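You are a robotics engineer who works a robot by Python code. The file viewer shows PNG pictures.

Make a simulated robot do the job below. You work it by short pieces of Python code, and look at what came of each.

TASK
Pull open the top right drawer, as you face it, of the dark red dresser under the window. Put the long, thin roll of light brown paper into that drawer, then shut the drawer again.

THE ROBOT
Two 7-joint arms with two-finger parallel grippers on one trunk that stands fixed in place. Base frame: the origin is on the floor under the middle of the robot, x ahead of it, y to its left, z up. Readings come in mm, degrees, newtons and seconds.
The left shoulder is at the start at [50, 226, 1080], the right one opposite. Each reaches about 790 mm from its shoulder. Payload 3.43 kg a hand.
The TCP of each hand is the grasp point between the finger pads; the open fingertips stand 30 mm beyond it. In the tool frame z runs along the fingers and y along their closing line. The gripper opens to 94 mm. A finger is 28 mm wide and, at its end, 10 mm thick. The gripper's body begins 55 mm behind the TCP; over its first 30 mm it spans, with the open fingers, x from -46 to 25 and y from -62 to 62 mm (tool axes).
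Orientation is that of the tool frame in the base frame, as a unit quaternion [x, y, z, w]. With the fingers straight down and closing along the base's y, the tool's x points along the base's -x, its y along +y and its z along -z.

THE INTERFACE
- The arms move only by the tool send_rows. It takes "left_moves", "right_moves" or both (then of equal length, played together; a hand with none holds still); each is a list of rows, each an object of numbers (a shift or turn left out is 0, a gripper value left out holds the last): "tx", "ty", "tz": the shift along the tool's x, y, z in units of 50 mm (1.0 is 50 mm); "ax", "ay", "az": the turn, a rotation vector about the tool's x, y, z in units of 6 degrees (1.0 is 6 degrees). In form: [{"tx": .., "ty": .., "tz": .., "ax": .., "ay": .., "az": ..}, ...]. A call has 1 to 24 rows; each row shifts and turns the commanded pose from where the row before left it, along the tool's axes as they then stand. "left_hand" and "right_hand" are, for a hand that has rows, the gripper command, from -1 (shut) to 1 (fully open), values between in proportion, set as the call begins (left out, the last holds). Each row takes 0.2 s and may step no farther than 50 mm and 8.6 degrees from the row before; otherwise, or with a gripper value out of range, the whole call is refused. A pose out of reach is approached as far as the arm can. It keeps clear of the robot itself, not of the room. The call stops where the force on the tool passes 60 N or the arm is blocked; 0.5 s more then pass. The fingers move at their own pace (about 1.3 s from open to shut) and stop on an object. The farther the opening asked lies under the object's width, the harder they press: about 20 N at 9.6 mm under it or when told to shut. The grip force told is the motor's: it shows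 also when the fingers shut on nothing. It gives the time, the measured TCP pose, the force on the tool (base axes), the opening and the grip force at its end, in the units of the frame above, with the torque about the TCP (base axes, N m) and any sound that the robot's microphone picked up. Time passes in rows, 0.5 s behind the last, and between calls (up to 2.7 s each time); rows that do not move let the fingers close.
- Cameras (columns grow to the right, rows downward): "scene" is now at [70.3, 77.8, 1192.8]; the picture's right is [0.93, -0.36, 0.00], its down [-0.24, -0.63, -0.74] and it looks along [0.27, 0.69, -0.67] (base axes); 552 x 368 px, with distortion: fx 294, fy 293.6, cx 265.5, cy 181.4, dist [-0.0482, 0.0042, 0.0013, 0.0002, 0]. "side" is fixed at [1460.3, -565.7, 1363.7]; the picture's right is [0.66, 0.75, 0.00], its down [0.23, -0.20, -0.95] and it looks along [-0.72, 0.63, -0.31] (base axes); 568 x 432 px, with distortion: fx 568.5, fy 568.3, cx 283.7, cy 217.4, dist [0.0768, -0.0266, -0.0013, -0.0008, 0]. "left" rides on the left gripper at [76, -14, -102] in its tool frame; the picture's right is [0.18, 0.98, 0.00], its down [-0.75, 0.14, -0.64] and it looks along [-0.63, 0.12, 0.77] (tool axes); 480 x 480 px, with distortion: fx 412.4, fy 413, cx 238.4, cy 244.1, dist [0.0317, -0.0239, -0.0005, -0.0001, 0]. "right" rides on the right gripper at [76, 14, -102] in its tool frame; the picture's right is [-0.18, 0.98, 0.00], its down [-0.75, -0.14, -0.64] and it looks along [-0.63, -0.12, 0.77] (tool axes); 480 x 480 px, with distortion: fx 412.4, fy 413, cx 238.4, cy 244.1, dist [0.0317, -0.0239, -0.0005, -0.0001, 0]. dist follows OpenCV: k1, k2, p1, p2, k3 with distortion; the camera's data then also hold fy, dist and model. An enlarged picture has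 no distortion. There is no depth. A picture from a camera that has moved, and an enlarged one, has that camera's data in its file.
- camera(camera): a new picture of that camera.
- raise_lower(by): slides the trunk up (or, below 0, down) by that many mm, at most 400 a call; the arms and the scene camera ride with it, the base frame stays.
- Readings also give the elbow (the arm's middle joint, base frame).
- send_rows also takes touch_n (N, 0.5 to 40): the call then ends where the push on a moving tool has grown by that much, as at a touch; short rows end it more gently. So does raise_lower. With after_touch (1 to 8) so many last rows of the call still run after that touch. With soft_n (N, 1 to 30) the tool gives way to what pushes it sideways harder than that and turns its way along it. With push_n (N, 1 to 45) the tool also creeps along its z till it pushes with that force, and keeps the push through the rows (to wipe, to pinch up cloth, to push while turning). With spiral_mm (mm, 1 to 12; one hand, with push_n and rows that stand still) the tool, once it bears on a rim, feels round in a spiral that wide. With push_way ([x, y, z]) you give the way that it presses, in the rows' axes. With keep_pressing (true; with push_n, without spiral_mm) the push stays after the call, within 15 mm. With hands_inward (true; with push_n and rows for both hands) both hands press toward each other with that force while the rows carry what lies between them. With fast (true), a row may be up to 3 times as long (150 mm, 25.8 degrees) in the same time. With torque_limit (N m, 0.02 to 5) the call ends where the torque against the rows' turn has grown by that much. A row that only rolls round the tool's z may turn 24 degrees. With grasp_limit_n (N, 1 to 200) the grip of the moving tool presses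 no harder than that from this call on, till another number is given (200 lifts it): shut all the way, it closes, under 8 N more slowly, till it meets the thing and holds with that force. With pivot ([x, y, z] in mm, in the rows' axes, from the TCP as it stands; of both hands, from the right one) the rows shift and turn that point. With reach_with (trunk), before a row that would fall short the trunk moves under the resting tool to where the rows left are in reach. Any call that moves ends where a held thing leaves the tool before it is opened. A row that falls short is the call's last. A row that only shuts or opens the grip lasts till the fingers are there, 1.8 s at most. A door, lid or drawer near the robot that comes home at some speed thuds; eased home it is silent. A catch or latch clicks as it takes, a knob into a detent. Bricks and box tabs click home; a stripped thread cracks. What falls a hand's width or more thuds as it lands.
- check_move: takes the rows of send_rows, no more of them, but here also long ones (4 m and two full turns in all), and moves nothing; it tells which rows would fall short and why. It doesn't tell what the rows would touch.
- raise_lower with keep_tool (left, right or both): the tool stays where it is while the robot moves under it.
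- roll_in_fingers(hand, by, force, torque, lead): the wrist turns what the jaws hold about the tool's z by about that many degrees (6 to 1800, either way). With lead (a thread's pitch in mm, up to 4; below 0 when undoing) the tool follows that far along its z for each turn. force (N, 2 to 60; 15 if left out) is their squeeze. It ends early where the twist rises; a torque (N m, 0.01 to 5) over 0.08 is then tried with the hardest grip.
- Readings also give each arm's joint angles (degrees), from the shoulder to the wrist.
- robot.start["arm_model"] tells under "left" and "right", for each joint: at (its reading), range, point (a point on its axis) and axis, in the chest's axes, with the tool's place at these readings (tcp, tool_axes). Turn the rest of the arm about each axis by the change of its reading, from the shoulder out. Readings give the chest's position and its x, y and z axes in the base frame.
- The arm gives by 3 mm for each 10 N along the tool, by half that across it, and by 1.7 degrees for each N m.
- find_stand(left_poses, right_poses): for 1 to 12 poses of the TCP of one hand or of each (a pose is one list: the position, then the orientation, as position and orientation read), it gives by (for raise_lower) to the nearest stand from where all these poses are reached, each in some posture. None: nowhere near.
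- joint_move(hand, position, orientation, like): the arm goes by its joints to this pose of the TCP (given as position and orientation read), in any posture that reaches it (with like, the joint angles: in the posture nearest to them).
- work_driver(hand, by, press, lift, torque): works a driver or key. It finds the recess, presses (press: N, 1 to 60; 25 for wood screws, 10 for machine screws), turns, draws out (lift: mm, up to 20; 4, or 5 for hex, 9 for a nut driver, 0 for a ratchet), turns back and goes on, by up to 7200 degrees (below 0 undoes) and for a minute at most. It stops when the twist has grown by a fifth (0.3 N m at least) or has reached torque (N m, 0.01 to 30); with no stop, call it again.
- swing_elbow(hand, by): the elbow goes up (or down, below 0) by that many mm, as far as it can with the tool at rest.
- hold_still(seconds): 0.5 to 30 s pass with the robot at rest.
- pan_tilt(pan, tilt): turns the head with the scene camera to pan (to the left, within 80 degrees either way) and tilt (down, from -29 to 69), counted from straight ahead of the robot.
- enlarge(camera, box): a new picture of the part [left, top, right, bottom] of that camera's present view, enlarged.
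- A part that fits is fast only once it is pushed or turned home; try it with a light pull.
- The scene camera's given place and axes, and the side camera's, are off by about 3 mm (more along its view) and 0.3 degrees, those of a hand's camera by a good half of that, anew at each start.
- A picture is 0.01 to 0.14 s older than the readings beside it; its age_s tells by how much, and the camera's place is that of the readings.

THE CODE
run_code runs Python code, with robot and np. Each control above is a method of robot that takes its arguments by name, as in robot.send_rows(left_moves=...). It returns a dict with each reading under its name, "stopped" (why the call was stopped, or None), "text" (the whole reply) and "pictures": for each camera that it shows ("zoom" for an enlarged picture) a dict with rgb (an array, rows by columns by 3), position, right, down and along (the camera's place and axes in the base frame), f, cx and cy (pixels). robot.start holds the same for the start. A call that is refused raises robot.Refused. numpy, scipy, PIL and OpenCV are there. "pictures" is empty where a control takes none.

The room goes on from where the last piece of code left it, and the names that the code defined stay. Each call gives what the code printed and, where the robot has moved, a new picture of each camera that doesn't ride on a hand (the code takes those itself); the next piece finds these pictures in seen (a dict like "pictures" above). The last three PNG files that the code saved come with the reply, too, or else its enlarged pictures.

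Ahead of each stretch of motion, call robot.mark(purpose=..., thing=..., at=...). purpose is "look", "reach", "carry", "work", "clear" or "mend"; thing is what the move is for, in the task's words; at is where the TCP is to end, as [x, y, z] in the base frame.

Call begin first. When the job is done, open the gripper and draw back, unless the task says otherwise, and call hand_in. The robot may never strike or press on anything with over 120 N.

Request:
begin()

```text
The code runs in /workdir/runs/start0.
t: 0.0
left_position: [260.7, 395.8, 1108.4]
left_orientation: [0.0, 1.0, -0.001, 0.0]
left_contact_force: [-0.7, 1.2, 0.2]
left_moment: [-0.01, 0.03, 0.03]
left_gripper_width: 94.0
left_gripper_force: 0.0
left_joint angles: [29.8, 111.2, 3.5, 116.9, 124.1, -110.1, 28.1]
left_elbow: [12.1, 508.6, 1186.2]
right_position: [465.3, 3.5, 1039.7]
right_orientation: [0.0, 1.0, 0.001, 0.0]
right_contact_force: [-1.1, -0.5, -0.1]
right_moment: [0.0, -0.02, -0.01]
right_gripper_width: 93.9
right_gripper_force: 0.1
right_joint angles: [98.4, 7.9, -73.2, 75.2, -86.2, 109.4, -110.8]
right_elbow: [349.6, -248.5, 1130.2]
trunk travel left (down, up): [-107.0, 159.0]
chest position: [0.2, -0.4, 1079.8]
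chest axes: [[1.0, 0.0, 0.0], [0.0, 1.0, 0.0], [0.0, 0.0, 1.0]]
head pan, tilt: [68.7, 42.2]
at 0 s; pictures: scene, side
```

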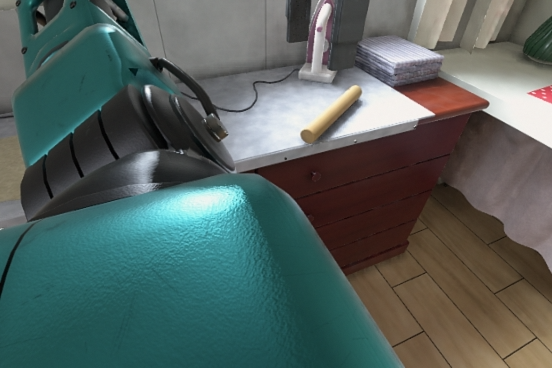

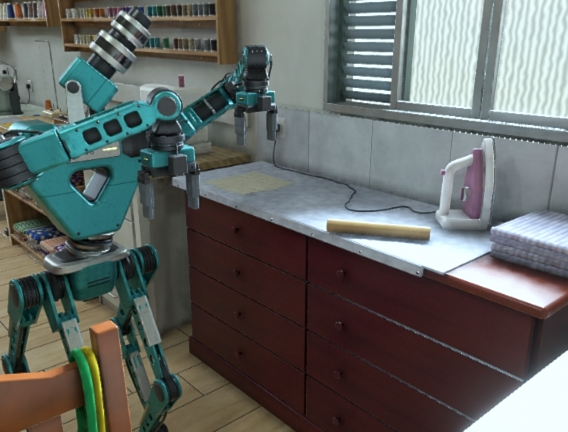

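```python
import json
from PIL import Image
print(robot.start.keys())
print(json.dumps(robot.start['arm_model'],default=str))
for k,v in robot.start['pictures'].items():
    print(k,{a:b for a,b in v.items() if a!='rgb'})
z1=robot.enlarge(camera='side',box=[290,190,490,342])['pictures']['zoom']
z2=robot.enlarge(camera='scene',box=[250,70,430,230])['pictures']['zoom']
z3=robot.enlarge(camera='side',box=[160,130,568,432])['pictures']['zoom']
for z in (z1,z2,z3): print({a:b for a,b in z.items() if a!='rgb'},z['rgb'].shape)
```

```text
dict_keys(['stopped', 'text', 't', 'left_position', 'left_orientation', 'left_contact_force', 'left_moment', 'left_gripper_width', 'left_gripper_force', 'left_joint angles', 'left_elbow', 'right_position', 'right_orientation', 'right_contact_force', 'right_moment', 'right_gripper_width', 'right_gripper_force', 'right_joint angles', 'right_elbow', 'trunk travel left (down, up)', 'chest position', 'chest axes', 'head pan, tilt', 'pictures', 'arm_model'])
{"left": {"at": [29.76, 111.22, 3.52, 116.94, 124.14, -110.1, 28.09], "range": [[-66.0, 170.0], [-23.0, 147.0], [-147.0, 147.0], [2.0, 144.0], [-164.0, 164.0], [-115.0, 115.0], [-172.0, 172.0]], "point": [[50.0, 161.2, 0.0], [50.0, 225.6, 0.0], [33.6, 310.6, 28.6], [12.2, 508.4, 106.4], [94.5, 483.2, 149.2], [260.1, 394.8, 217.9], [260.1, 394.8, 162.9]], "axis": [[0.0, -1.0, 0.0], [0.8681, 0.0, 0.4964], [0.1797, -0.9322, -0.3143], [0.5152, 0.3613, -0.7772], [-0.8285, 0.4422, -0.3436], [-0.4708, -0.8822, -0.0001], [0.0, -0.0001, 1.0]], "slides": [false, false, false, false, false, false, false], "tcp": [260.1, 394.8, 27.9], "tool_axes": [[-1.0, 0.0001, 0.0], [0.0001, 1.0, 0.0001], [0.0, 0.0001, -1.0]]}, "right": {"at": [98.38, 7.85, -73.18, 75.22, -86.25, 109.4, -110.76], "range": [[-66.0, 170.0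], [-23.0, 147.0], [-147.0, 147.0], [2.0, 144.0], [-164.0, 164.0], [-115.0, 115.0], [-172.0, 172.0]], "point": [[50.0, -161.2, 0.0], [50.0, -225.6, 0.0], [139.3, -238.1, 13.2], [349.5, -248.1, 50.0], [399.4, -172.7, 82.5], [466.3, 3.7, 148.8], [466.3, 3.7, 93.8]], "axis": [[0.0, -1.0, 0.0], [0.1458, 0.0, -0.9893], [0.98, -0.1366, 0.1444], [-0.1786, -0.2867, 0.9412], [0.3343, 0.882, 0.3321], [-0.9351, 0.3544, 0.0], [0.0, 0.0, -1.0]], "slides": [false, false, false, false, false, false, false], "tcp": [466.3, 3.7, -41.2], "tool_axes": [[-1.0, 0.0, 0.0], [0.0, 1.0, 0.0], [0.0, 0.0, -1.0]]}}
scene {'position': array([  70.3,   77.8, 1192.8]), 'right': array([ 0.9318, -0.3629,  0.    ]), 'down': array([-0.2437, -0.6257, -0.741 ]), 'along': array([ 0.2689,  0.6905, -0.6715]), 'f': 294.0, 'cx': 265.5, 'cy': 181.4, 'fy': 293.6, 'dist': array([-0.0482,  0.0042,  0.0013,  0.0002,  0.    ]), 'model': 'radial', 'age_s': 0.025}
right {'position': array([ 389.1,   18.1, 1142. ]), 'right': array([1.850e-01, 9.827e-01, 5.000e-04]), 'down': array([ 0.7539, -0.1423,  0.6414]), 'along': array([ 0.6304, -0.1183, -0.7672]), 'f': 412.4, 'cx': 238.4, 'cy': 244.1, 'fy': 413.0, 'dist': array([ 0.0317, -0.0239, -0.0005, -0.0001,  0.    ]), 'model': 'radial', 'age_s': 0.03}
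left {'position': array([ 184.9,  379.9, 1209. ]), 'right': array([-1.852e-01,  9.827e-01,  8.000e-04]), 'down': array([0.7535, 0.1415, 0.6421]), 'along': array([ 0.6308,  0.1194, -0.7666]), 'f': 412.4, 'cx': 238.4, 'cy': 244.1, 'fy': 413.0, 'dist': array([ 0.0317, -0.0239, -0.0005, -0.0001,  0.    ]), 'model': 'radial', 'age_s': 0.018}
side {'position': array([1460.3, -565.7, 1363.7]), 'right': array([0.6587, 0.7524, 0.    ]), 'down': array([ 0.2331, -0.2041, -0.9508]), 'along': array([-0.7154,  0.6263, -0.3098]), 'f': 568.5, 'cx': 283.7, 'cy': 217.4, 'fy': 568.3, 'dist': array([ 0.0768, -0.0266, -0.0013, -0.0008,  0.    ]), 'model': 'radial', 'age_s': 0.033}
{'position': array([1460.3, -565.7, 1363.7]), 'right': array([0.6587, 0.7524, 0.    ]), 'down': array([ 0.2331, -0.2041, -0.9508]), 'along': array([-0.7154,  0.6263, -0.3098]), 'f': 1626.7, 'cx': -17.7, 'cy': 78.2, 'age_s': 0.033} (434, 568, 3)
{'position': array([  70.3,   77.8, 1192.8]), 'right': array([ 0.9318, -0.3629,  0.    ]), 'down': array([-0.2437, -0.6257, -0.741 ]), 'along': array([ 0.2689,  0.6905, -0.6715]), 'f': 668.8, 'cx': 102.2, 'cy': 260.0, 'age_s': 0.025} (372, 552, 3)
{'position': array([1460.3, -565.7, 1363.7]), 'right': array([0.6587, 0.7524, 0.    ]), 'down': array([ 0.2331, -0.2041, -0.9508]), 'along': array([-0.7154,  0.6263, -0.3098]), 'f': 801.6, 'cx': 173.5, 'cy': 130.5, 'age_s': 0.033} (434, 568, 3)
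at 0 s; pictures: 002_zoom.png, 003_zoom.png, 004_zoom.png
```

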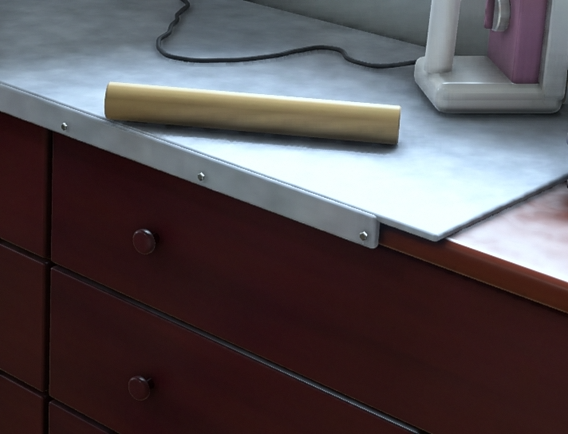

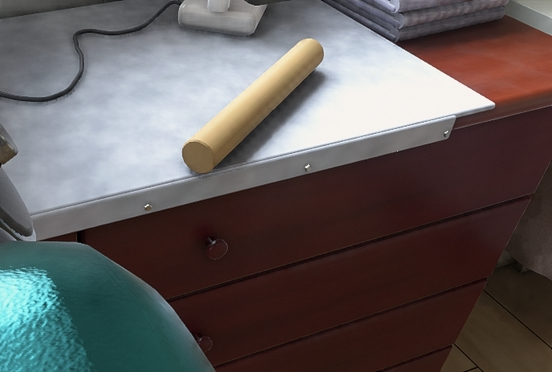

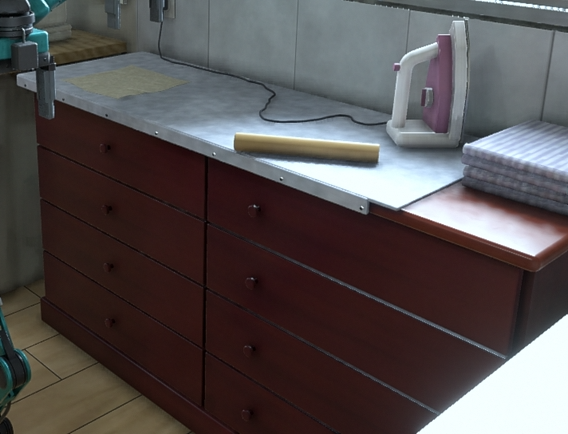

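```python
import cv2
from scipy.spatial.transform import Rotation as Rot, Slerp
def ray(p,u,v):
    fx=p['f']; fy=p.get('fy',fx)
    if 'dist' in p and p['dist'] is not None:
        K=np.array([[fx,0,p['cx']],[0,fy,p['cy']],[0,0,1.]])
        x,y=cv2.undistortPoints(np.array([[[u,v]]],float),K,np.array(p['dist'],float))[0,0]
    else:
        x=(u-p['cx'])/fx;y=(v-p['cy'])/fy
    d=x*np.array(p['right'])+y*np.array(p['down'])+np.array(p['along'])
    return np.array(p['position'],float),d/np.linalg.norm(d)
def tri(*rs):
    A=np.zeros((3,3));b=np.zeros(3)
    for o,d in rs:
        M=np.eye(3)-np.outer(d,d);A+=M;b+=M@o
    x=np.linalg.solve(A,b)
    return x,[round(float(np.linalg.norm(np.cross(x-o,d))),1) for o,d in rs]
def onplane(r,ax,val):
    o,d=r;return o+d*(val-o[ax])/d[ax]
def proj(p,X):
    X=np.array(X,float)-p['position']
    c=np.array([X@p['right'],X@p['down'],X@p['along']])
    fx=p['f']; fy=p.get('fy',fx)
    K=np.array([[fx,0,p['cx']],[0,fy,p['cy']],[0,0,1.]])
    return cv2.projectPoints(c.reshape(1,3),np.zeros(3),np.zeros(3),K,np.array(p.get('dist',np.zeros(5)),float))[0].ravel()
np.set_printoptions(precision=1,suppress=True)
for n,a,b in [('knob',(143,242),(218,250)),('screw1',(65,126),(148,207)),('screw2',(202,177),(308,167)),('screw3',(363,236),(446,134)),('mat corner',(438,238),(495,104)),('roll near',(108,101),(198,156)),('roll far',(399,125),(311,52)),('drawer tl',(52,132),(84,232))]:
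    print(n,tri(ray(z1,*a),ray(z2,*b)))
def big(z,name,s=2,gain=1.0,gamma=1.0):
    a=(np.clip((z['rgb']/255.)**gamma*gain,0,1)*255).astype(np.uint8)
    im=Image.fromarray(a); im.resize((int(im.width*s),int(im.height*s)),Image.LANCZOS).save(name)
z4=robot.enlarge(camera='side',box=[295,240,390,312])['pictures']['zoom']
z5=robot.enlarge(camera='scene',box=[265,140,357,201])['pictures']['zoom']
big(z4,'a.png',2,1,0.6);big(z5,'b.png',2,1,0.6)
Image.fromarray(np.hstack([robot.start['pictures']['left']['rgb'],robot.start['pictures']['right']['rgb']])).save('c.png')
```

```text
knob (array([407.9, 574.1, 681.4]), [2.3, 2.3])
screw1 (array([306.4, 558.1, 784.6]), [2.5, 2.5])
screw2 (array([496.3, 559.6, 783.7]), [1.8, 1.8])
screw3 (array([684.6, 559.8, 783.2]), [2.1, 2.1])
mat corner (array([755.2, 567.4, 802.9]), [1.4, 1.4])
roll near (array([361.9, 565.5, 825.8]), [1.4, 1.4])
roll far (array([602.4, 724.8, 826. ]), [2.5, 2.5])
drawer tl (array([249.2, 590.3, 750.6]), [7.3, 7.3])
at 0 s; pictures: a.png, b.png, c.png
```

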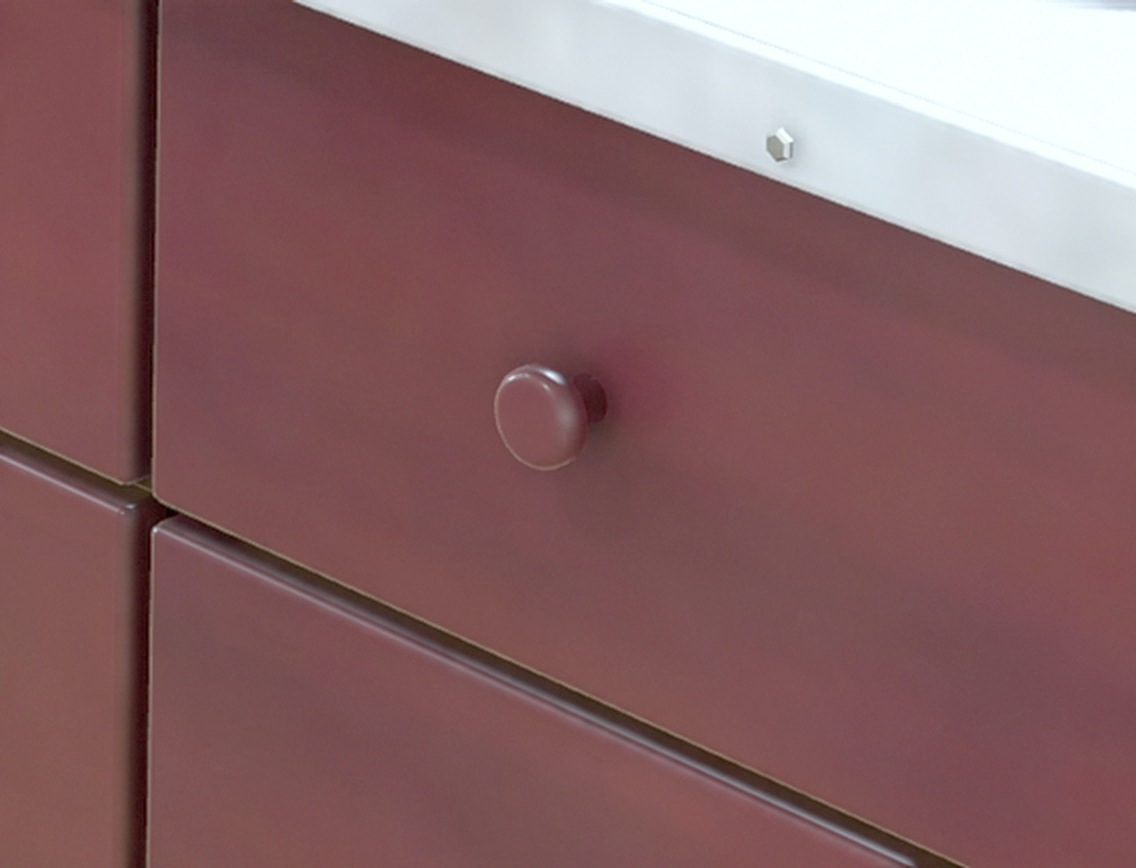

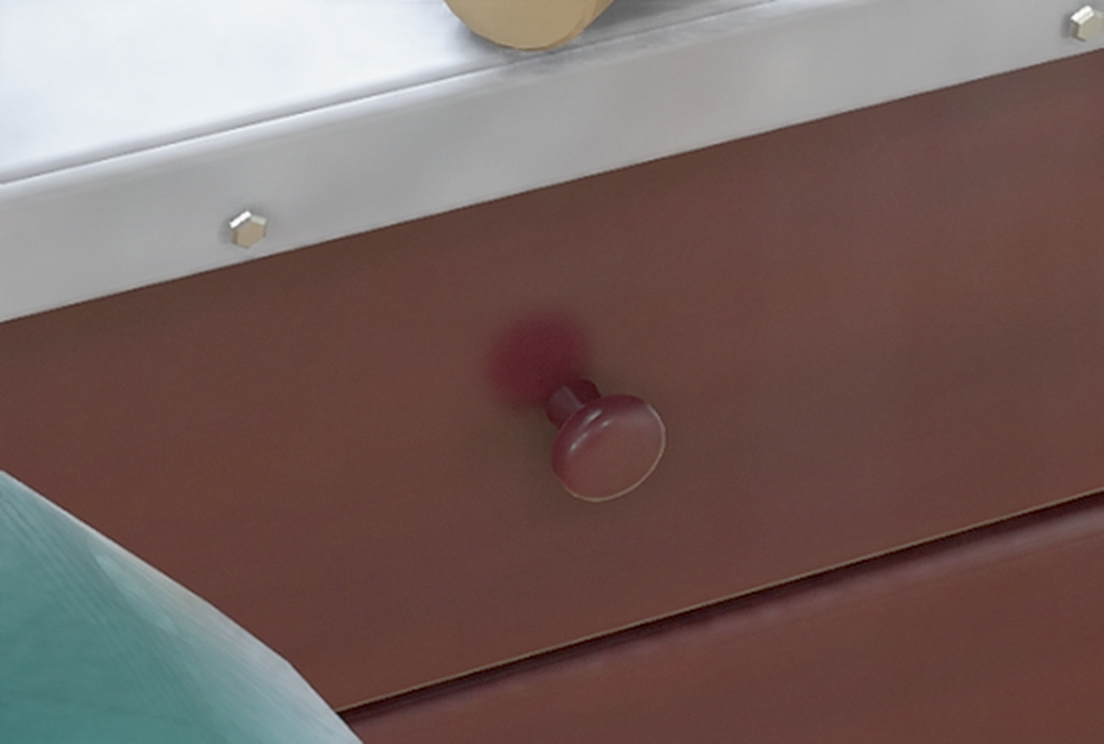

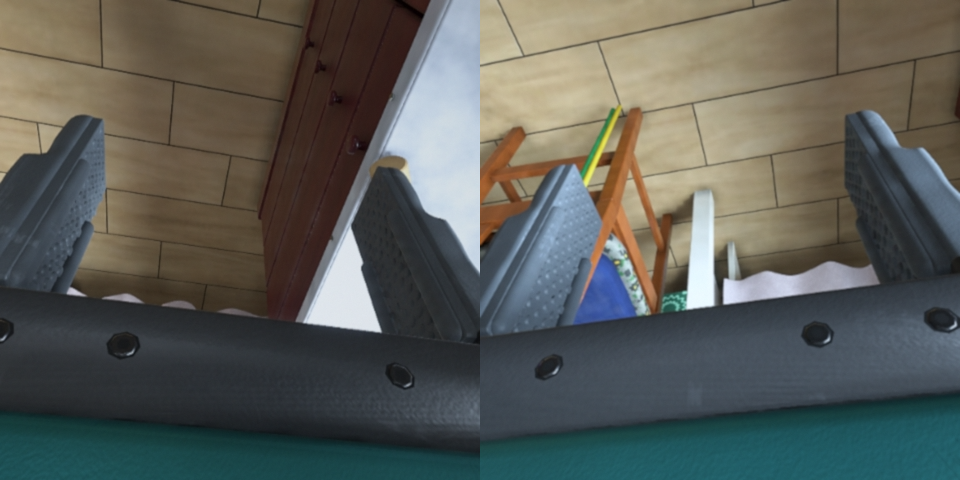

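```python
h=lambda u,v:((u+.5)/2-.5,(v+.5)/2-.5)
print('knob face',tri(ray(z4,*h(533,421)),ray(z5,*h(614,455))))
print('stem base',tri(ray(z4,*h(587,398)),ray(z5,*h(572,403))))
print('screw2',tri(ray(z4,*h(777,146)),ray(z5,*h(1087,26))))
z6=robot.enlarge(camera='left',box=[320,80,420,180])['pictures']['zoom']
big(z6,'a.png',2,1,0.6)
z7=robot.enlarge(camera='side',box=[320,190,440,281])['pictures']['zoom']
z8=robot.enlarge(camera='scene',box=[282,80,384,148])['pictures']['zoom']
big(z7,'b.png',2);big(z8,'c.png',2)
for y in (595,600):
  print(y,'drawer bl',onplane(ray(z4,*h(155,498)),1,y),'br',onplane(ray(z3,508,357),1,y),'tr',onplane(ray(z3,523,270),1,y), 'br scene',onplane(ray(z2,532,196),1,y))
print(tri(ray(z3,508,357),ray(z2,532,196)))
print('knob dia', 105/2/z4['f']*((np.array([408,574,681])-z4['position'])@z4['along']))
```

```text
knob face (array([407.4, 573.2, 681.3]), [2.0, 2.0])
stem base (array([407.2, 592.5, 681.5]), [2.4, 2.4])
screw2 (array([495.2, 557.6, 783.7]), [2.3, 2.3])
595 drawer bl [252.6 595.  602.9] br [967.6 595.  603. ] tr [970.6 595.  763.3] br scene [961.4 595.  592.2]
600 drawer bl [247.4 600.  599.6] br [965.5 600.  599.7] tr [968.5 600.  760.7] br scene [970.  600.  586.4]
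(array([963.9, 598.8, 594.9]), [4.8, 4.8])
knob dia 25.859512892952534
at 0 s; pictures: a.png, b.png, c.png
```

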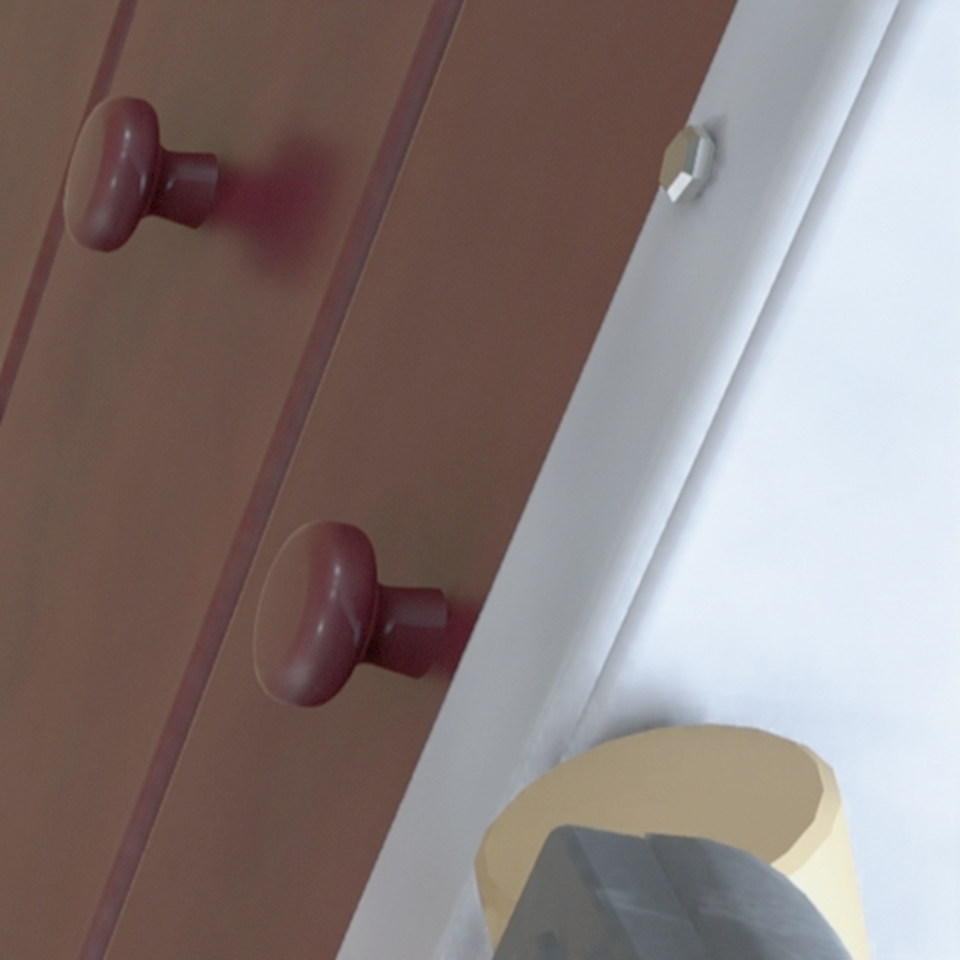

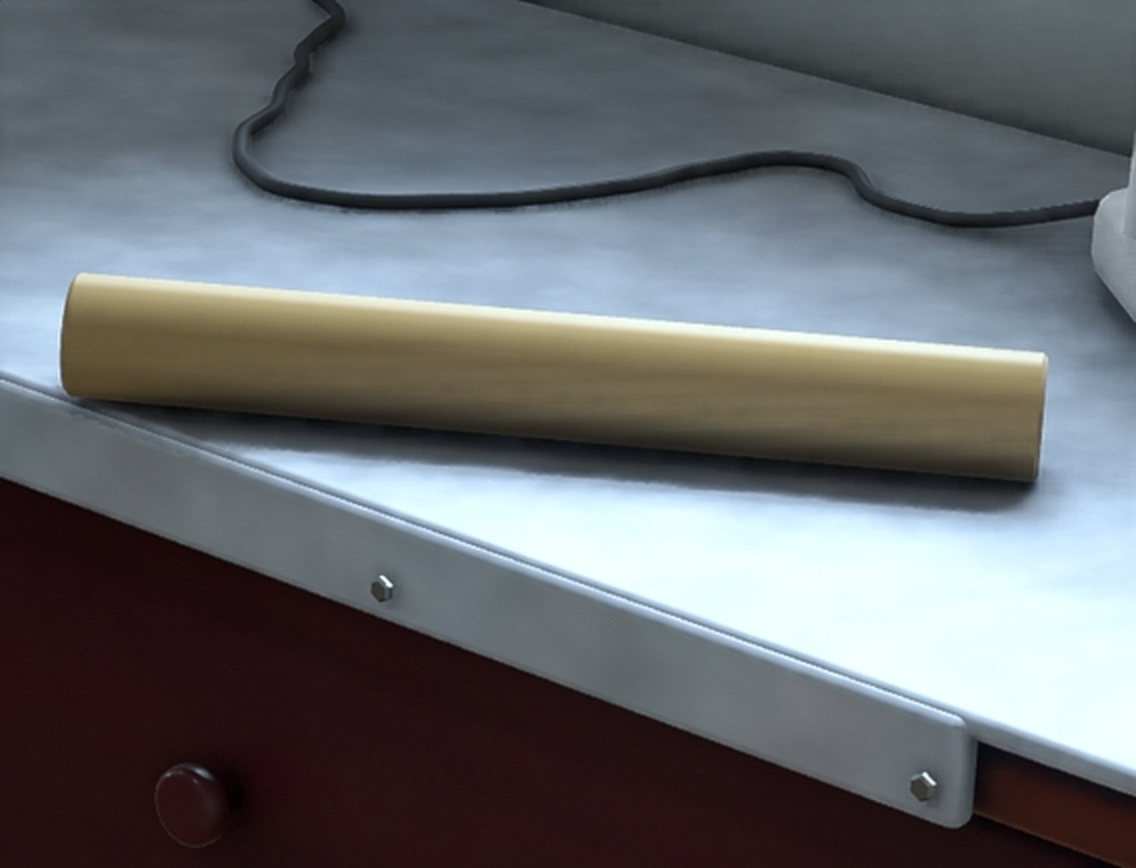

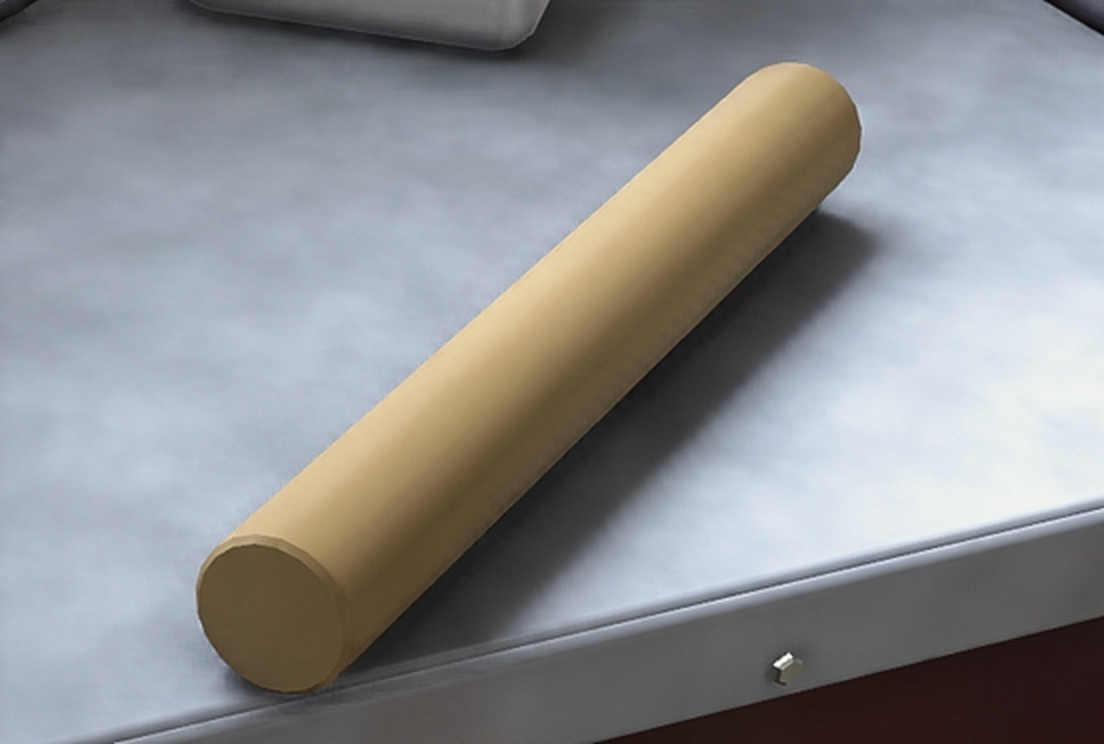

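```python
print('knob face',tri(ray(z4,*h(533,421)),ray(z5,*h(614,455)),ray(z6,*h(291,612))))
print('stem base',tri(ray(z4,*h(587,398)),ray(z5,*h(572,403)),ray(z6,*h(428,633))))
print('roll near',tri(ray(z7,*h(70,335)),ray(z8,*h(270,618))))
print('roll far',tri(ray(z7,*h(1041,417)),ray(z8,*h(803,123))))
def Rtool(z,xhint):
    z=np.array(z,float);z/=np.linalg.norm(z);x=np.array(xhint,float);x-=z*(x@z);x/=np.linalg.norm(x)
    return Rot.from_matrix(np.c_[x,np.cross(z,x),z])
def rows_from(poses):
    out=[]
    for (p0,R0),(p1,R1) in zip(poses[:-1],poses[1:]):
        t=R0.inv().apply(np.array(p1)-np.array(p0))/50; a=np.degrees((R0.inv()*R1).as_rotvec())/6
        out.append(dict(zip(['tx','ty','tz','ax','ay','az'],map(float,np.r_[t,a]))))
    return out
def pose(r,hand='left'): return np.array(r[hand+'_position'],float),Rot.from_quat(r[hand+'_orientation'])
P0=pose(robot.start)
d=np.radians
rd=np.array([np.cos(d(33.5)),np.sin(d(33.5)),0])
for s in (1,-1):
  for tilt in (15,25):
    Rk=Rtool([0,np.cos(d(tilt)),-np.sin(d(tilt))],[0,0,s])
    Rr=Rtool(rd*np.sin(d(12))+[0,0,-np.cos(d(12))],rd*s)
    Rp=Rtool(np.array([1,0,0])*np.sin(d(12))+[0,0,-np.cos(d(12))],[s,0,0])
    ps=[P0,([407,490,710],Rk),([407,562,686],Rk),([407,300,686],Rk),([407,270,700],Rk),([420,330,870],Rk),([480,644,900],Rr),([480,644,838],Rr),([480,644,900],Rr),([480,455,880],Rp),([480,455,650],Rp)]
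    r=robot.check_move(left_moves=rows_from(ps))
    print(s,tilt,r['text'])
z9=robot.enlarge(camera='side',box=[110,30,310,230])['pictures']['zoom']
big(z9,'a.png',2,1,0.8)
```

```text
knob face (array([409.1, 575.7, 681.8]), [2.0, 4.5, 5.3])
stem base (array([408.6, 595.6, 682. ]), [2.1, 5.0, 5.6])
roll near (array([360.8, 564.9, 826. ]), [2.1, 2.1])
roll far (array([602.5, 724.4, 826.6]), [2.1, 2.1])
1 15 left hand would fall short: row 1, 2, 3, 4, 5, 6, 10 (row 1: joint 1, 2 at its end (1 is at the shoulder); short by 107.0 mm and 27.0 degrees; another posture of the arm reaches the last pose; with reach_with the robot looks for a place from which the rows are in reach)
1 25 left hand would fall short: row 1, 2, 3, 4, 5, 10 (row 1: joint 1, 2 at its end (1 is at the shoulder); short by 87.0 mm and 21.0 degrees; another posture of the arm reaches the last pose; with reach_with the robot looks for a place from which the rows are in reach)
-1 15 every row is in reach
-1 25 every row is in reach
at 0 s; pictures: scene, side, a.png
```

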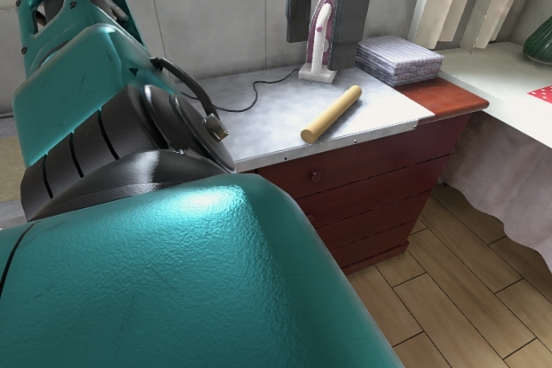

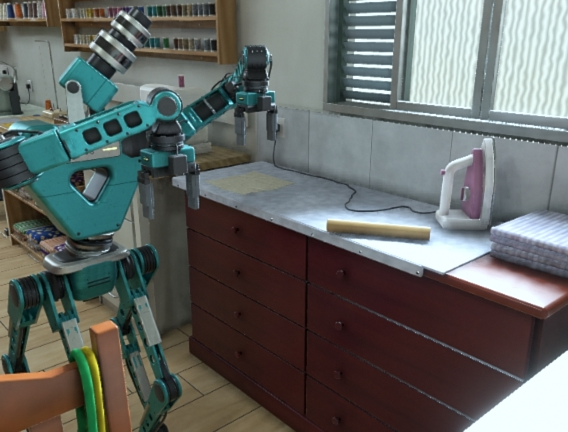

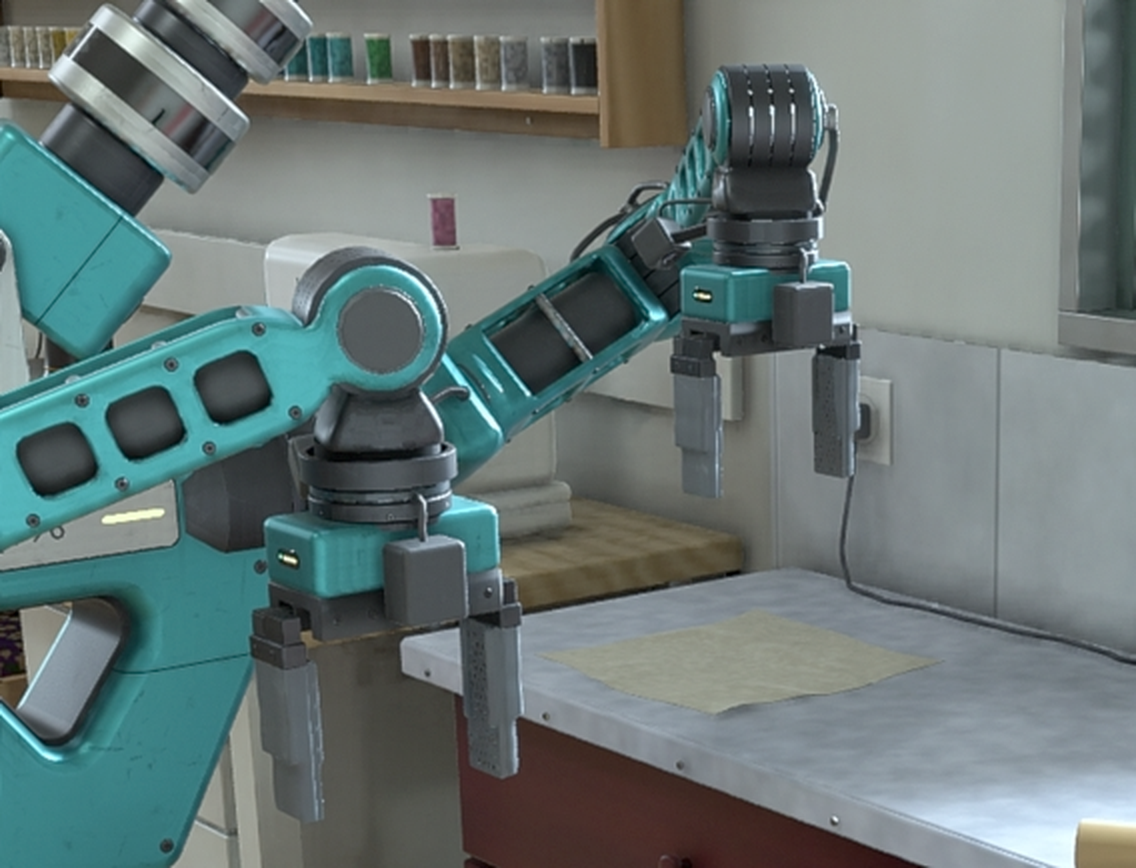

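```python
AM=robot.start['arm_model']['left']
def fk(q,chest=np.array([0,0,1080.])):
    R=Rot.identity();t=np.zeros(3);pts=[];axs=[]
    for i in range(7):
        p=np.array(AM['point'][i]);a=np.array(AM['axis'][i])
        pts.append(R.apply(p)+t+chest);axs.append(R.apply(a))
        Ri=Rot.from_rotvec(a*d(q[i]-AM['at'][i]))
        t=t+R.apply(p-Ri.apply(p));R=R*Ri
    return R.apply(AM['tcp'])+t+chest,R*Rot.from_matrix(np.array(AM['tool_axes']).T),np.array(pts),np.array(axs)
lo,hi=np.array(AM['range']).T
def ik(q,p,R):
    q=np.array(q,float)
    for _ in range(30):
        pp,RR,pts,axs=fk(q)
        e=np.r_[(p-pp)/300,(R*RR.inv()).as_rotvec()]
        if np.linalg.norm(e)<1e-4:break
        J=np.array([np.r_[np.cross(a,pp-o)/300,a] for o,a in zip(pts,axs)]).T
        q=np.clip(q+np.degrees(J.T@np.linalg.solve(J@J.T+1e-4*np.eye(6),e)),lo,hi)
    return q
def path(way,vmax=40,wmax=7.0,blend=60,nmin=3,ramp=2):
    """way: list of (p,R); corners rounded, eased ends. Returns poses, one per row."""
    P=np.array([w[0] for w in way],float);Rs=Rot.concatenate([w[1] for w in way])
    seg=[max(np.linalg.norm(P[i+1]-P[i])/vmax,np.degrees((Rs[i].inv()*Rs[i+1]).magnitude())/wmax,1e-3) for i in range(len(P)-1)]
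    S=np.r_[0,np.cumsum(seg)];sl=Slerp(S,Rs)
    lin=lambda s:np.array([np.interp(s,S,P[:,k]) for k in range(3)]).T
    n=nmin
    while True:
        w=np.array([min(1,(i+1)/(ramp+1),(n-i)/(ramp+1)) for i in range(n)])
        if w.sum()>=S[-1]:break
        n+=1
    ss=np.r_[0,np.cumsum(w)]/w.sum()*S[-1];out=[]
    for s in ss:
        b=max(0,min(blend/vmax,s,S[-1]-s));u=np.clip(s+np.linspace(-b,b,15),0,S[-1])
        out.append((lin(u).mean(0),sl(u).mean()))
    return out
tilt=15
Rk=Rtool([0,np.cos(d(tilt)),-np.sin(d(tilt))],[0,0,-1])
pa=path([P0,([408,440,730],Rk),([408,505,692],Rk)],blend=50,wmax=7.5)
print(len(pa))
q=np.array(AM['at'])
for p,R in pa+path([pa[-1],([408,558,687],Rk)])[1:]+path([([408,558,687],Rk),([408,300,687],Rk)])[1:]:
    q=ik(q,p,R);pp,RR,pts,_=fk(q)
    print(p,'tip',p+R.apply([0,0,30]),'elb',pts[3],'wr',pts[5],q)
print(robot.check_move(left_moves=rows_from(pa))['text'])
```

```text
20
[ 260.7  395.8 1108.4] tip [ 260.7  395.7 1078.4] elb [  12.4  508.5 1186.3] wr [ 260.7  396.2 1298.4] [  29.7  111.2    3.5  116.6  124.1 -110.2   27.9]
[ 264.   396.8 1100. ] tip [ 264.6  397.4 1070.1] elb [  12.  510. 1182.] wr [ 259.8  392.9 1290. ] [  31.1  110.5    1.7  118.4  121.7 -108.9   29.9]
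[ 270.5  398.7 1083.3] tip [ 272.4  400.8 1053.5] elb [  11.1  512.5 1174.3] wr [ 258.3  385.8 1272.5] [  33.7  109.4   -2.3  121.8  116.9 -106.2   34.1]
[ 280.2  401.7 1058.3] tip [ 283.9  405.9 1028.8] elb [   9.9  514.6 1167.2] wr [ 257.1  374.5 1244.9] [  36.6  108.6   -8.4  126.7  109.4 -101.8   40.7]
[ 290.   404.6 1033.2] tip [ 295.1  411.2 1004.4] elb [  10.5  515.2 1165.6] wr [ 257.5  362.6 1215.6] [ 36.7 108.5 -13.2 131.2 101.4 -97.   48.2]
[ 299.7  407.5 1008.1] tip [306.1 416.6 980.2] elb [  17.2  516.4 1164.2] wr [ 259.6  350.2 1184.8] [ 33.6 107.9 -15.8 135.1  92.3 -93.4  57.2]
[309.5 410.4 983.1] tip [316.8 421.9 956.3] elb [  31.9  519.9 1156.2] wr [ 263.4  337.7 1152.4] [ 27.6 105.5 -15.9 138.   81.9 -92.5  67.3]
[319.3 413.4 958. ] tip [327.2 427.3 932.6] elb [  53.6  525.8 1130.9] wr [ 269.1  325.3 1118.7] [ 18.4  99.8 -12.6 139.6  69.8 -96.4  76.8]
[329.  416.3 932.9] tip [337.2 432.6 909.1] elb [  78.7  524.8 1031. ] wr [ 276.8  313.2 1083.8] [   9.7   80.2   -4.9  139.8   50.4 -112.8   76.2]
[338.8 419.2 907.8] tip [347.  437.8 885.8] elb [  91.   518.3 1006.8] wr [ 286.5  301.8 1047.8] [  16.2   75.6  -18.9  138.2   37.7 -115.    81.2]
[348.5 422.2 882.8] tip [356.5 442.8 862.6] elb [103.8 511.6 990.5] wr [ 298.1  291.2 1010.9] [  21.6   72.2  -32.   135.    27.  -115.    87.3]
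[358.3 425.1 857.7] tip [365.6 447.7 839.5] elb [117.7 503.2 974.9] wr [311.7 281.5 973.4] [  26.1   68.5  -43.   130.2   18.  -115.    93.6]
[368.  428.  832.6] tip [374.5 452.4 816.4] elb [132.1 492.6 958.7] wr [327.2 273.1 935.5] [  29.2   64.3  -51.4  124.    10.7 -115.    99.8]
[377.8 430.9 807.6] tip [383.1 456.9 793.5] elb [145.3 478.8 940.3] wr [344.4 266.  897.3] [  30.6   59.5  -56.6  116.5    4.4 -115.   105.3]
[387.6 433.9 782.5] tip [391.4 461.1 770.5] elb [154.8 460.5 916.9] wr [363.4 260.7 859. ] [  29.5   53.7  -57.7  107.7   -2.4 -115.   109.2]
[397.2 437.2 757.5] tip [399.3 465.4 747.5] elb [158.  435.2 887.3] wr [383.7 257.9 820.9] [  26.2   46.6  -53.9   97.7  -11.4 -115.   110.8]
[404.2 448.9 733.9] tip [405.  477.6 725.3] elb [159.4 416.8 869.8] wr [399.3 266.7 787.9] [  24.4   41.9  -51.    88.2  -17.1 -115.   113.3]
[407.9 471.1 712. ] tip [408.  500.1 704.2] elb [161.3 410.7 865.3] wr [407.8 287.6 761.2] [  24.4   40.4  -50.6   80.1  -18.  -111.9  116.9]
[408.  493.6 698.6] tip [408.  522.6 690.9] elb [158.9 413.4 866.4] wr [408.  310.1 747.8] [  23.9   41.   -50.2   76.   -17.5 -107.3  118.4]
[408. 505. 692.] tip [408.  534.  684.2] elb [158.2 414.2 866.8] wr [408.  321.5 741.2] [  23.8   41.2  -50.    73.8  -17.3 -104.9  119. ]
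[408.  518.2 690.7] tip [408.  547.2 683. ] elb [156.8 418.  869.5] wr [408.  334.7 739.9] [  23.8   42.1  -49.6   72.5  -16.8 -102.9  119.2]
[408.  544.8 688.2] tip [408.  573.7 680.5] elb [155.  424.3 874.6] wr [408.  361.2 737.4] [ 23.8  43.6 -49.   69.6 -16.  -98.7 119.4]
[408. 558. 687.] tip [408.  587.  679.2] elb [154.5 427.  876.9] wr [408.  374.5 736.2] [ 23.9  44.3 -48.7  67.9 -15.7 -96.5 119.5]
[408.  545.7 687. ] tip [408.  574.7 679.2] elb [155.2 423.9 874.3] wr [408.  362.2 736.2] [ 23.8  43.5 -49.   69.2 -16.  -98.4 119.5]
[408.  521.1 687. ] tip [408.  550.1 679.2] elb [157.2 417.  868.8] wr [408.  337.6 736.2] [  23.8   41.9  -49.7   71.4  -16.8 -102.   119.5]
[408.  484.3 687. ] tip [408.  513.3 679.2] elb [161.6 404.3 860.2] wr [408.  300.8 736.2] [  24.    38.9  -50.8   73.8  -18.2 -107.   119.5]
[408.  447.4 687. ] tip [408.  476.4 679.2] elb [167.5 389.  851.5] wr [408.  263.9 736.2] [  24.5   35.5  -52.2   75.3  -19.7 -111.7  119.5]
[408.  410.6 687. ] tip [408.  439.5 679.2] elb [171.8 368.9 840.6] wr [408.  227.  736.2] [  24.3   31.1  -52.1   75.8  -22.8 -115.   118.6]
[408.  373.7 687. ] tip [408.  402.7 679.2] elb [164.6 333.7 819.4] wr [408.  190.1 736.2] [  20.9   23.5  -44.9   75.4  -33.6 -115.   113.4]
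[408.  336.9 687. ] tip [408.  365.8 679.2] elb [155.3 290.  801.6] wr [408.  153.3 736.2] [  17.6   14.5  -37.1   74.   -46.1 -115.   108.3]
[408.  312.3 687. ] tip [408.  341.3 679.2] elb [152.5 262.8 795.7] wr [408.  128.8 736.2] [  16.7    9.1  -33.9   72.5  -52.5 -115.   106.5]
[408. 300. 687.] tip [408.  329.  679.2] elb [151.9 250.2 794.1] wr [408.  116.5 736.2] [  16.4    6.7  -32.8   71.6  -55.1 -115.   106. ]
every row is in reach
at 0 s; pictures: scene, side
```

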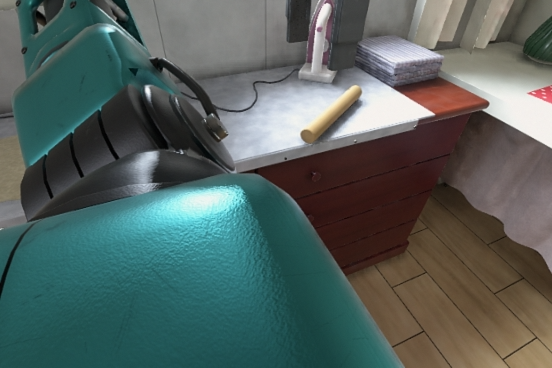

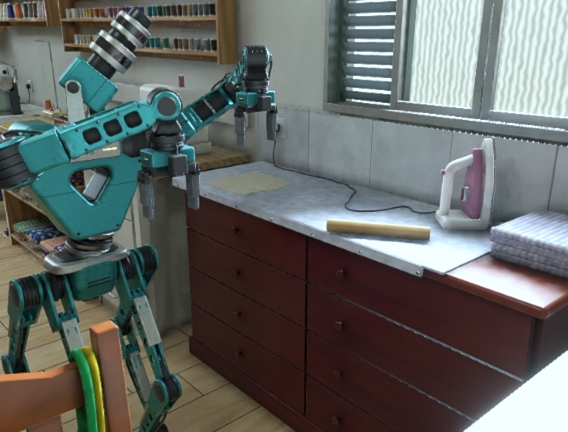

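```python
tilt=20
Rk=Rtool([0,np.cos(d(tilt)),-np.sin(d(tilt))],[0,0,-1])
pre=np.array([408,512,703.])
pa=path([P0,([408,455,738],Rk),(pre,Rk)],blend=50,wmax=7.5)
rows=rows_from(pa)
c=robot.check_move(left_moves=rows)['text'];print(len(rows),c)
if 'every row' in c:
    robot.mark(purpose='reach',thing='knob of the top right drawer',at=pre.tolist())
    r=robot.send_rows(left_moves=rows,left_hand=0.25);cmd=pa[-1]
    print(r['text'])
    L1=robot.camera(camera='left')['pictures']['left'];big(L1,'a.png',2,1,0.7)
    za=robot.enlarge(camera='side',box=[220,200,400,337])['pictures']['zoom'];big(za,'b.png',2,1,0.7)
    print(proj(L1,[408,574,681.5]),proj(L1,[408,594,681.5]))
```

```text
19 every row is in reach
t: 4.6
left_position: [404.8, 512.3, 702.0]
left_orientation: [0.579, -0.578, -0.406, -0.407]
left_contact_force: [-0.7, 0.6, 0.8]
left_moment: [0.04, -0.04, -0.04]
left_gripper_width: 58.8
left_gripper_force: 0.0
left_joint angles: [48.7, 51.7, -89.7, 79.1, 15.1, -103.6, 136.5]
left_elbow: [201.8, 452.6, 942.5]
right_position: [465.3, 3.4, 1039.7]
right_orientation: [0.0, 1.0, 0.001, 0.0]
right_contact_force: [0.8, 1.0, 0.0]
right_moment: [0.0, -0.03, 0.01]
right_gripper_width: 93.9
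right_gripper_force: 0.1
right_joint angles: [98.5, 7.8, -73.1, 75.1, -86.2, 109.5, -110.8]
right_elbow: [348.3, -247.6, 1129.9]
left joints allow a turn about the tool's z of: [330.0, -80.0]
trunk travel left (down, up): [-107.0, 159.0]
chest position: [-1.0, -0.2, 1080.1]
chest axes: [[1.0, 0.0, 0.0], [0.0, 1.0, 0.0001], [0.0, -0.0001, 1.0]]
head pan, tilt: [68.7, 42.2]
[237.8 134.5] [235.1 130.4]
at 5 s; pictures: scene, side, a.png, b.png
```

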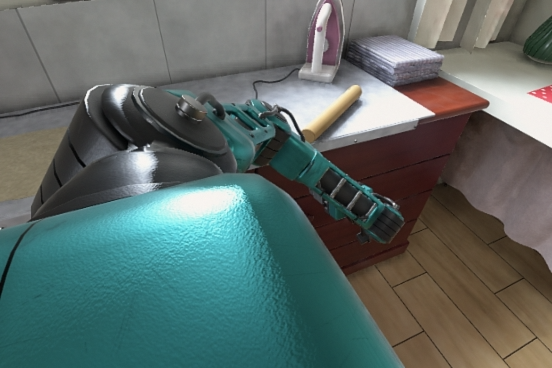

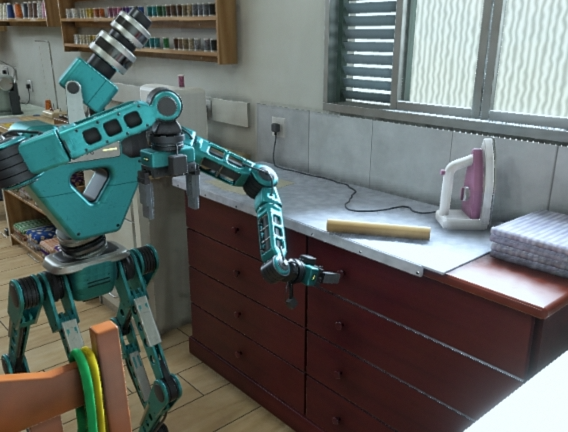

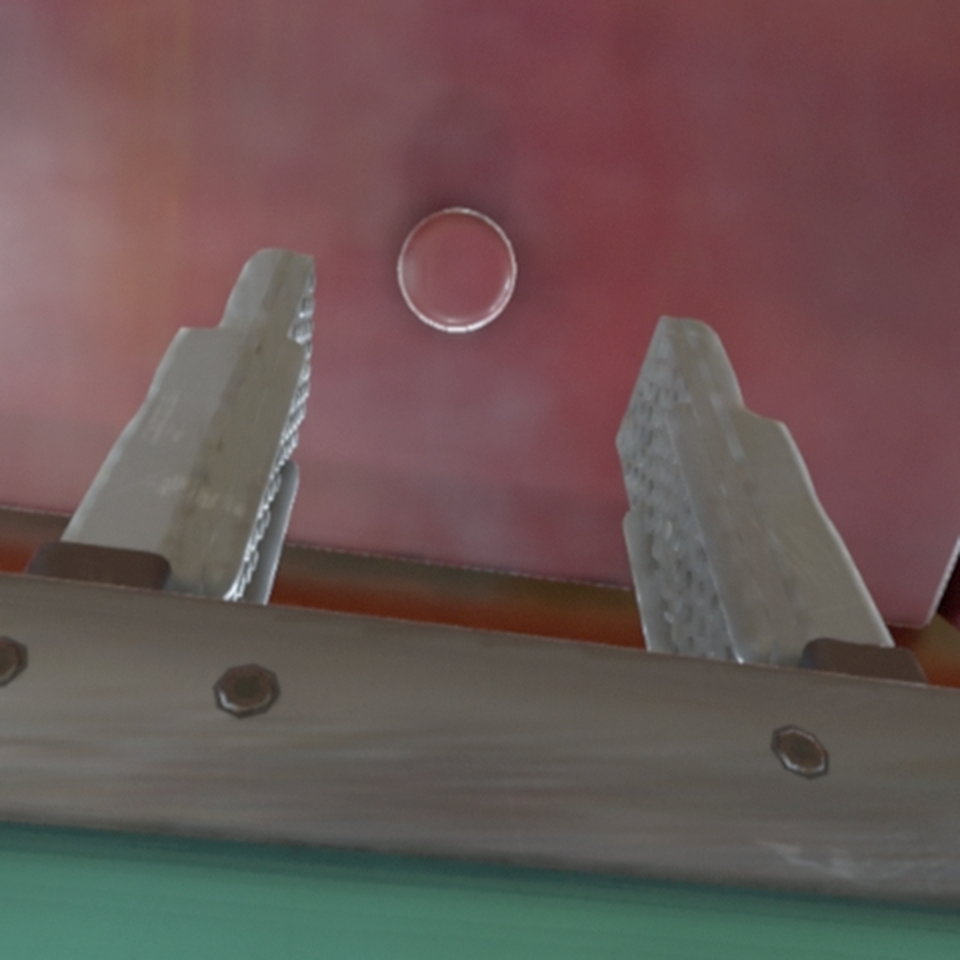

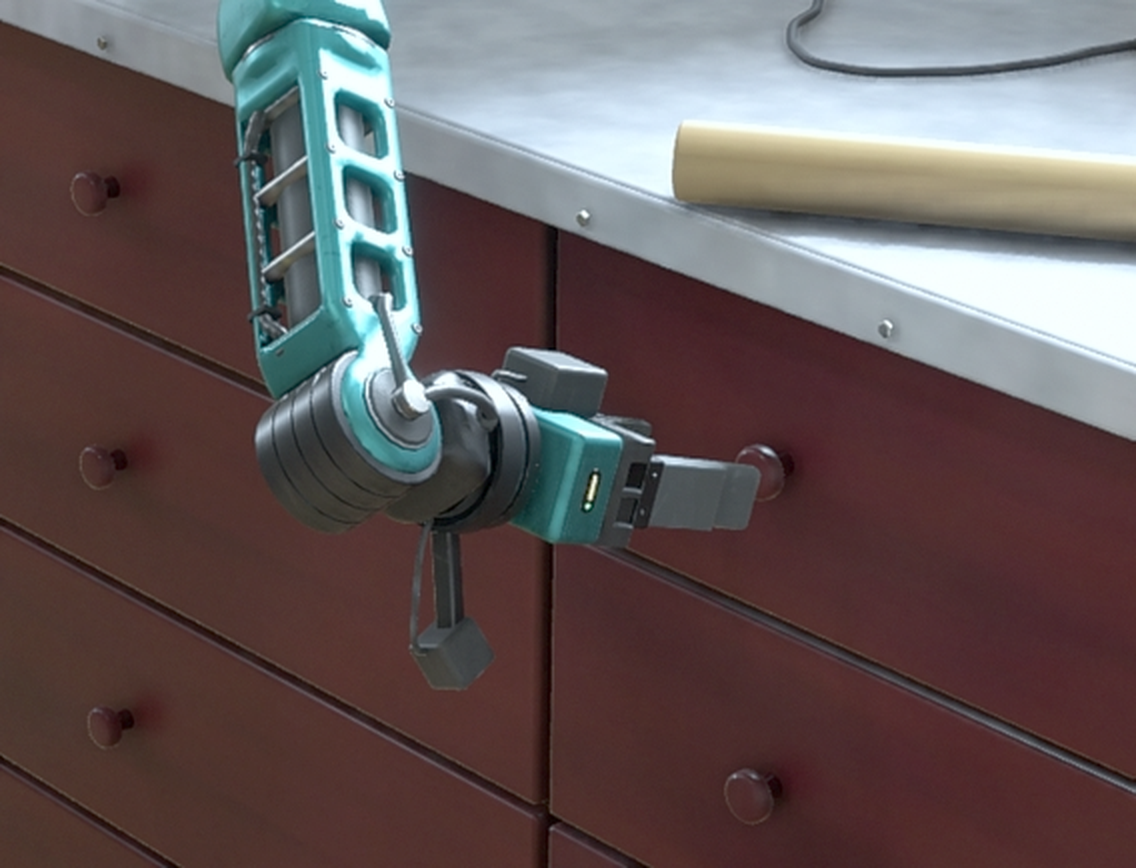

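```python
rk=ray(L1,*h(457,269.5))
print(onplane(rk,1,578),L1['position'])
print(tri(rk,ray(z4,*h(541,417))),tri(rk,ray(z5,*h(609,448))),tri(rk,ray(z6,*h(316,613))))
K=onplane(rk,1,578)
print('dia',118/2/412.4*((K-L1['position'])@L1['along']))
p,R=pose(r)
print(R.as_matrix().round(3).tolist())
for y in(-29.4,29.4):
  for x in (-14,0,14): print(y,x,proj(L1,p+R.apply([x,y,30]))*2+.5,proj(za,p+R.apply([x,y+np.sign(y)*10,30]))*2+.5)
```

```text
[411.9 578.  682.5] [422.6 389.5 665.9]
(array([411.1, 574.9, 683.4]), [1.5, 1.5]) (array([409.7, 574.9, 680.7]), [2.8, 2.8]) (array([411.8, 583.4, 683.1]), [0.2, 0.2])
dia 26.204000733461754
[[0.002, -1.0, 0.0], [-0.339, -0.0, 0.941], [-0.941, -0.002, -0.339]]
-29.4 -14 [329.2 386.9] [770.9 471.3]
-29.4 0 [334.5 321.8] [762.8 500.9]
-29.4 14 [340.4 248.3] [754.8 530.5]
29.4 -14 [626.  432.2] [647.7 420.4]
29.4 0 [648.1 372.7] [639.9 449. ]
29.4 14 [673.  305.9] [632.2 477.6]
at 5 s; pictures: none, as the robot has not moved
```

```python
G=np.array([408.5,558.5,688.7])
robot.mark(purpose='reach',thing='knob of the top right drawer',at=G.tolist())
p,_=pose(r)
r=robot.send_rows(left_moves=rows_from(path([(p,Rk),(G,Rk)],vmax=14,ramp=1)),touch_n=6)
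print(r['stopped'],r['left_position'],r['left_contact_force'])
if not r['stopped']:
    r=robot.send_rows(left_moves=[{}],left_hand=-1)
print(r['text'])
L2=robot.camera(camera='left')['pictures']['left'];big(L2,'a.png',2,1,0.7)
za=robot.enlarge(camera='side',box=[290,240,385,312])['pictures']['zoom'];big(za,'b.png',2,1,0.7)
```

```text
None [412.3, 559.2, 689.4] [-0.4, 0.1, -1.0]
t: 8.1
left_position: [411.4, 557.8, 689.1]
left_orientation: [-0.579, 0.579, 0.405, 0.406]
left_contact_force: [0.8, -0.7, 0.2]
left_mean force: [0.09, -0.19, 0.25]
left_moment: [-0.04, -0.01, 0.02]
left_gripper_width: 25.5
left_gripper_force: 20.4
left_joint angles: [48.4, 52.2, -90.9, 70.6, 15.2, -94.5, 135.5]
left_elbow: [199.1, 455.2, 945.6]
right_position: [465.4, 3.5, 1039.7]
right_orientation: [0.0, 1.0, 0.001, 0.0]
right_contact_force: [0.0, 0.2, -0.6]
right_mean force: [0.0, 0.24, 0.06]
right_moment: [0.01, 0.01, 0.0]
right_gripper_width: 93.9
right_gripper_force: 0.1
right_joint angles: [98.3, 7.9, -73.2, 75.3, -86.3, 109.3, -110.7]
right_elbow: [349.2, -246.8, 1131.3]
left joints allow a turn about the tool's z of: [320.0, -40.0]
trunk travel left (down, up): [-107.0, 159.0]
chest position: [0.5, -0.4, 1079.4]
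chest axes: [[1.0, 0.0, -0.0001], [0.0, 1.0, 0.0], [0.0001, 0.0, 1.0]]
head pan, tilt: [68.7, 42.2]
at 8 s; pictures: scene, side, a.png, b.png
```

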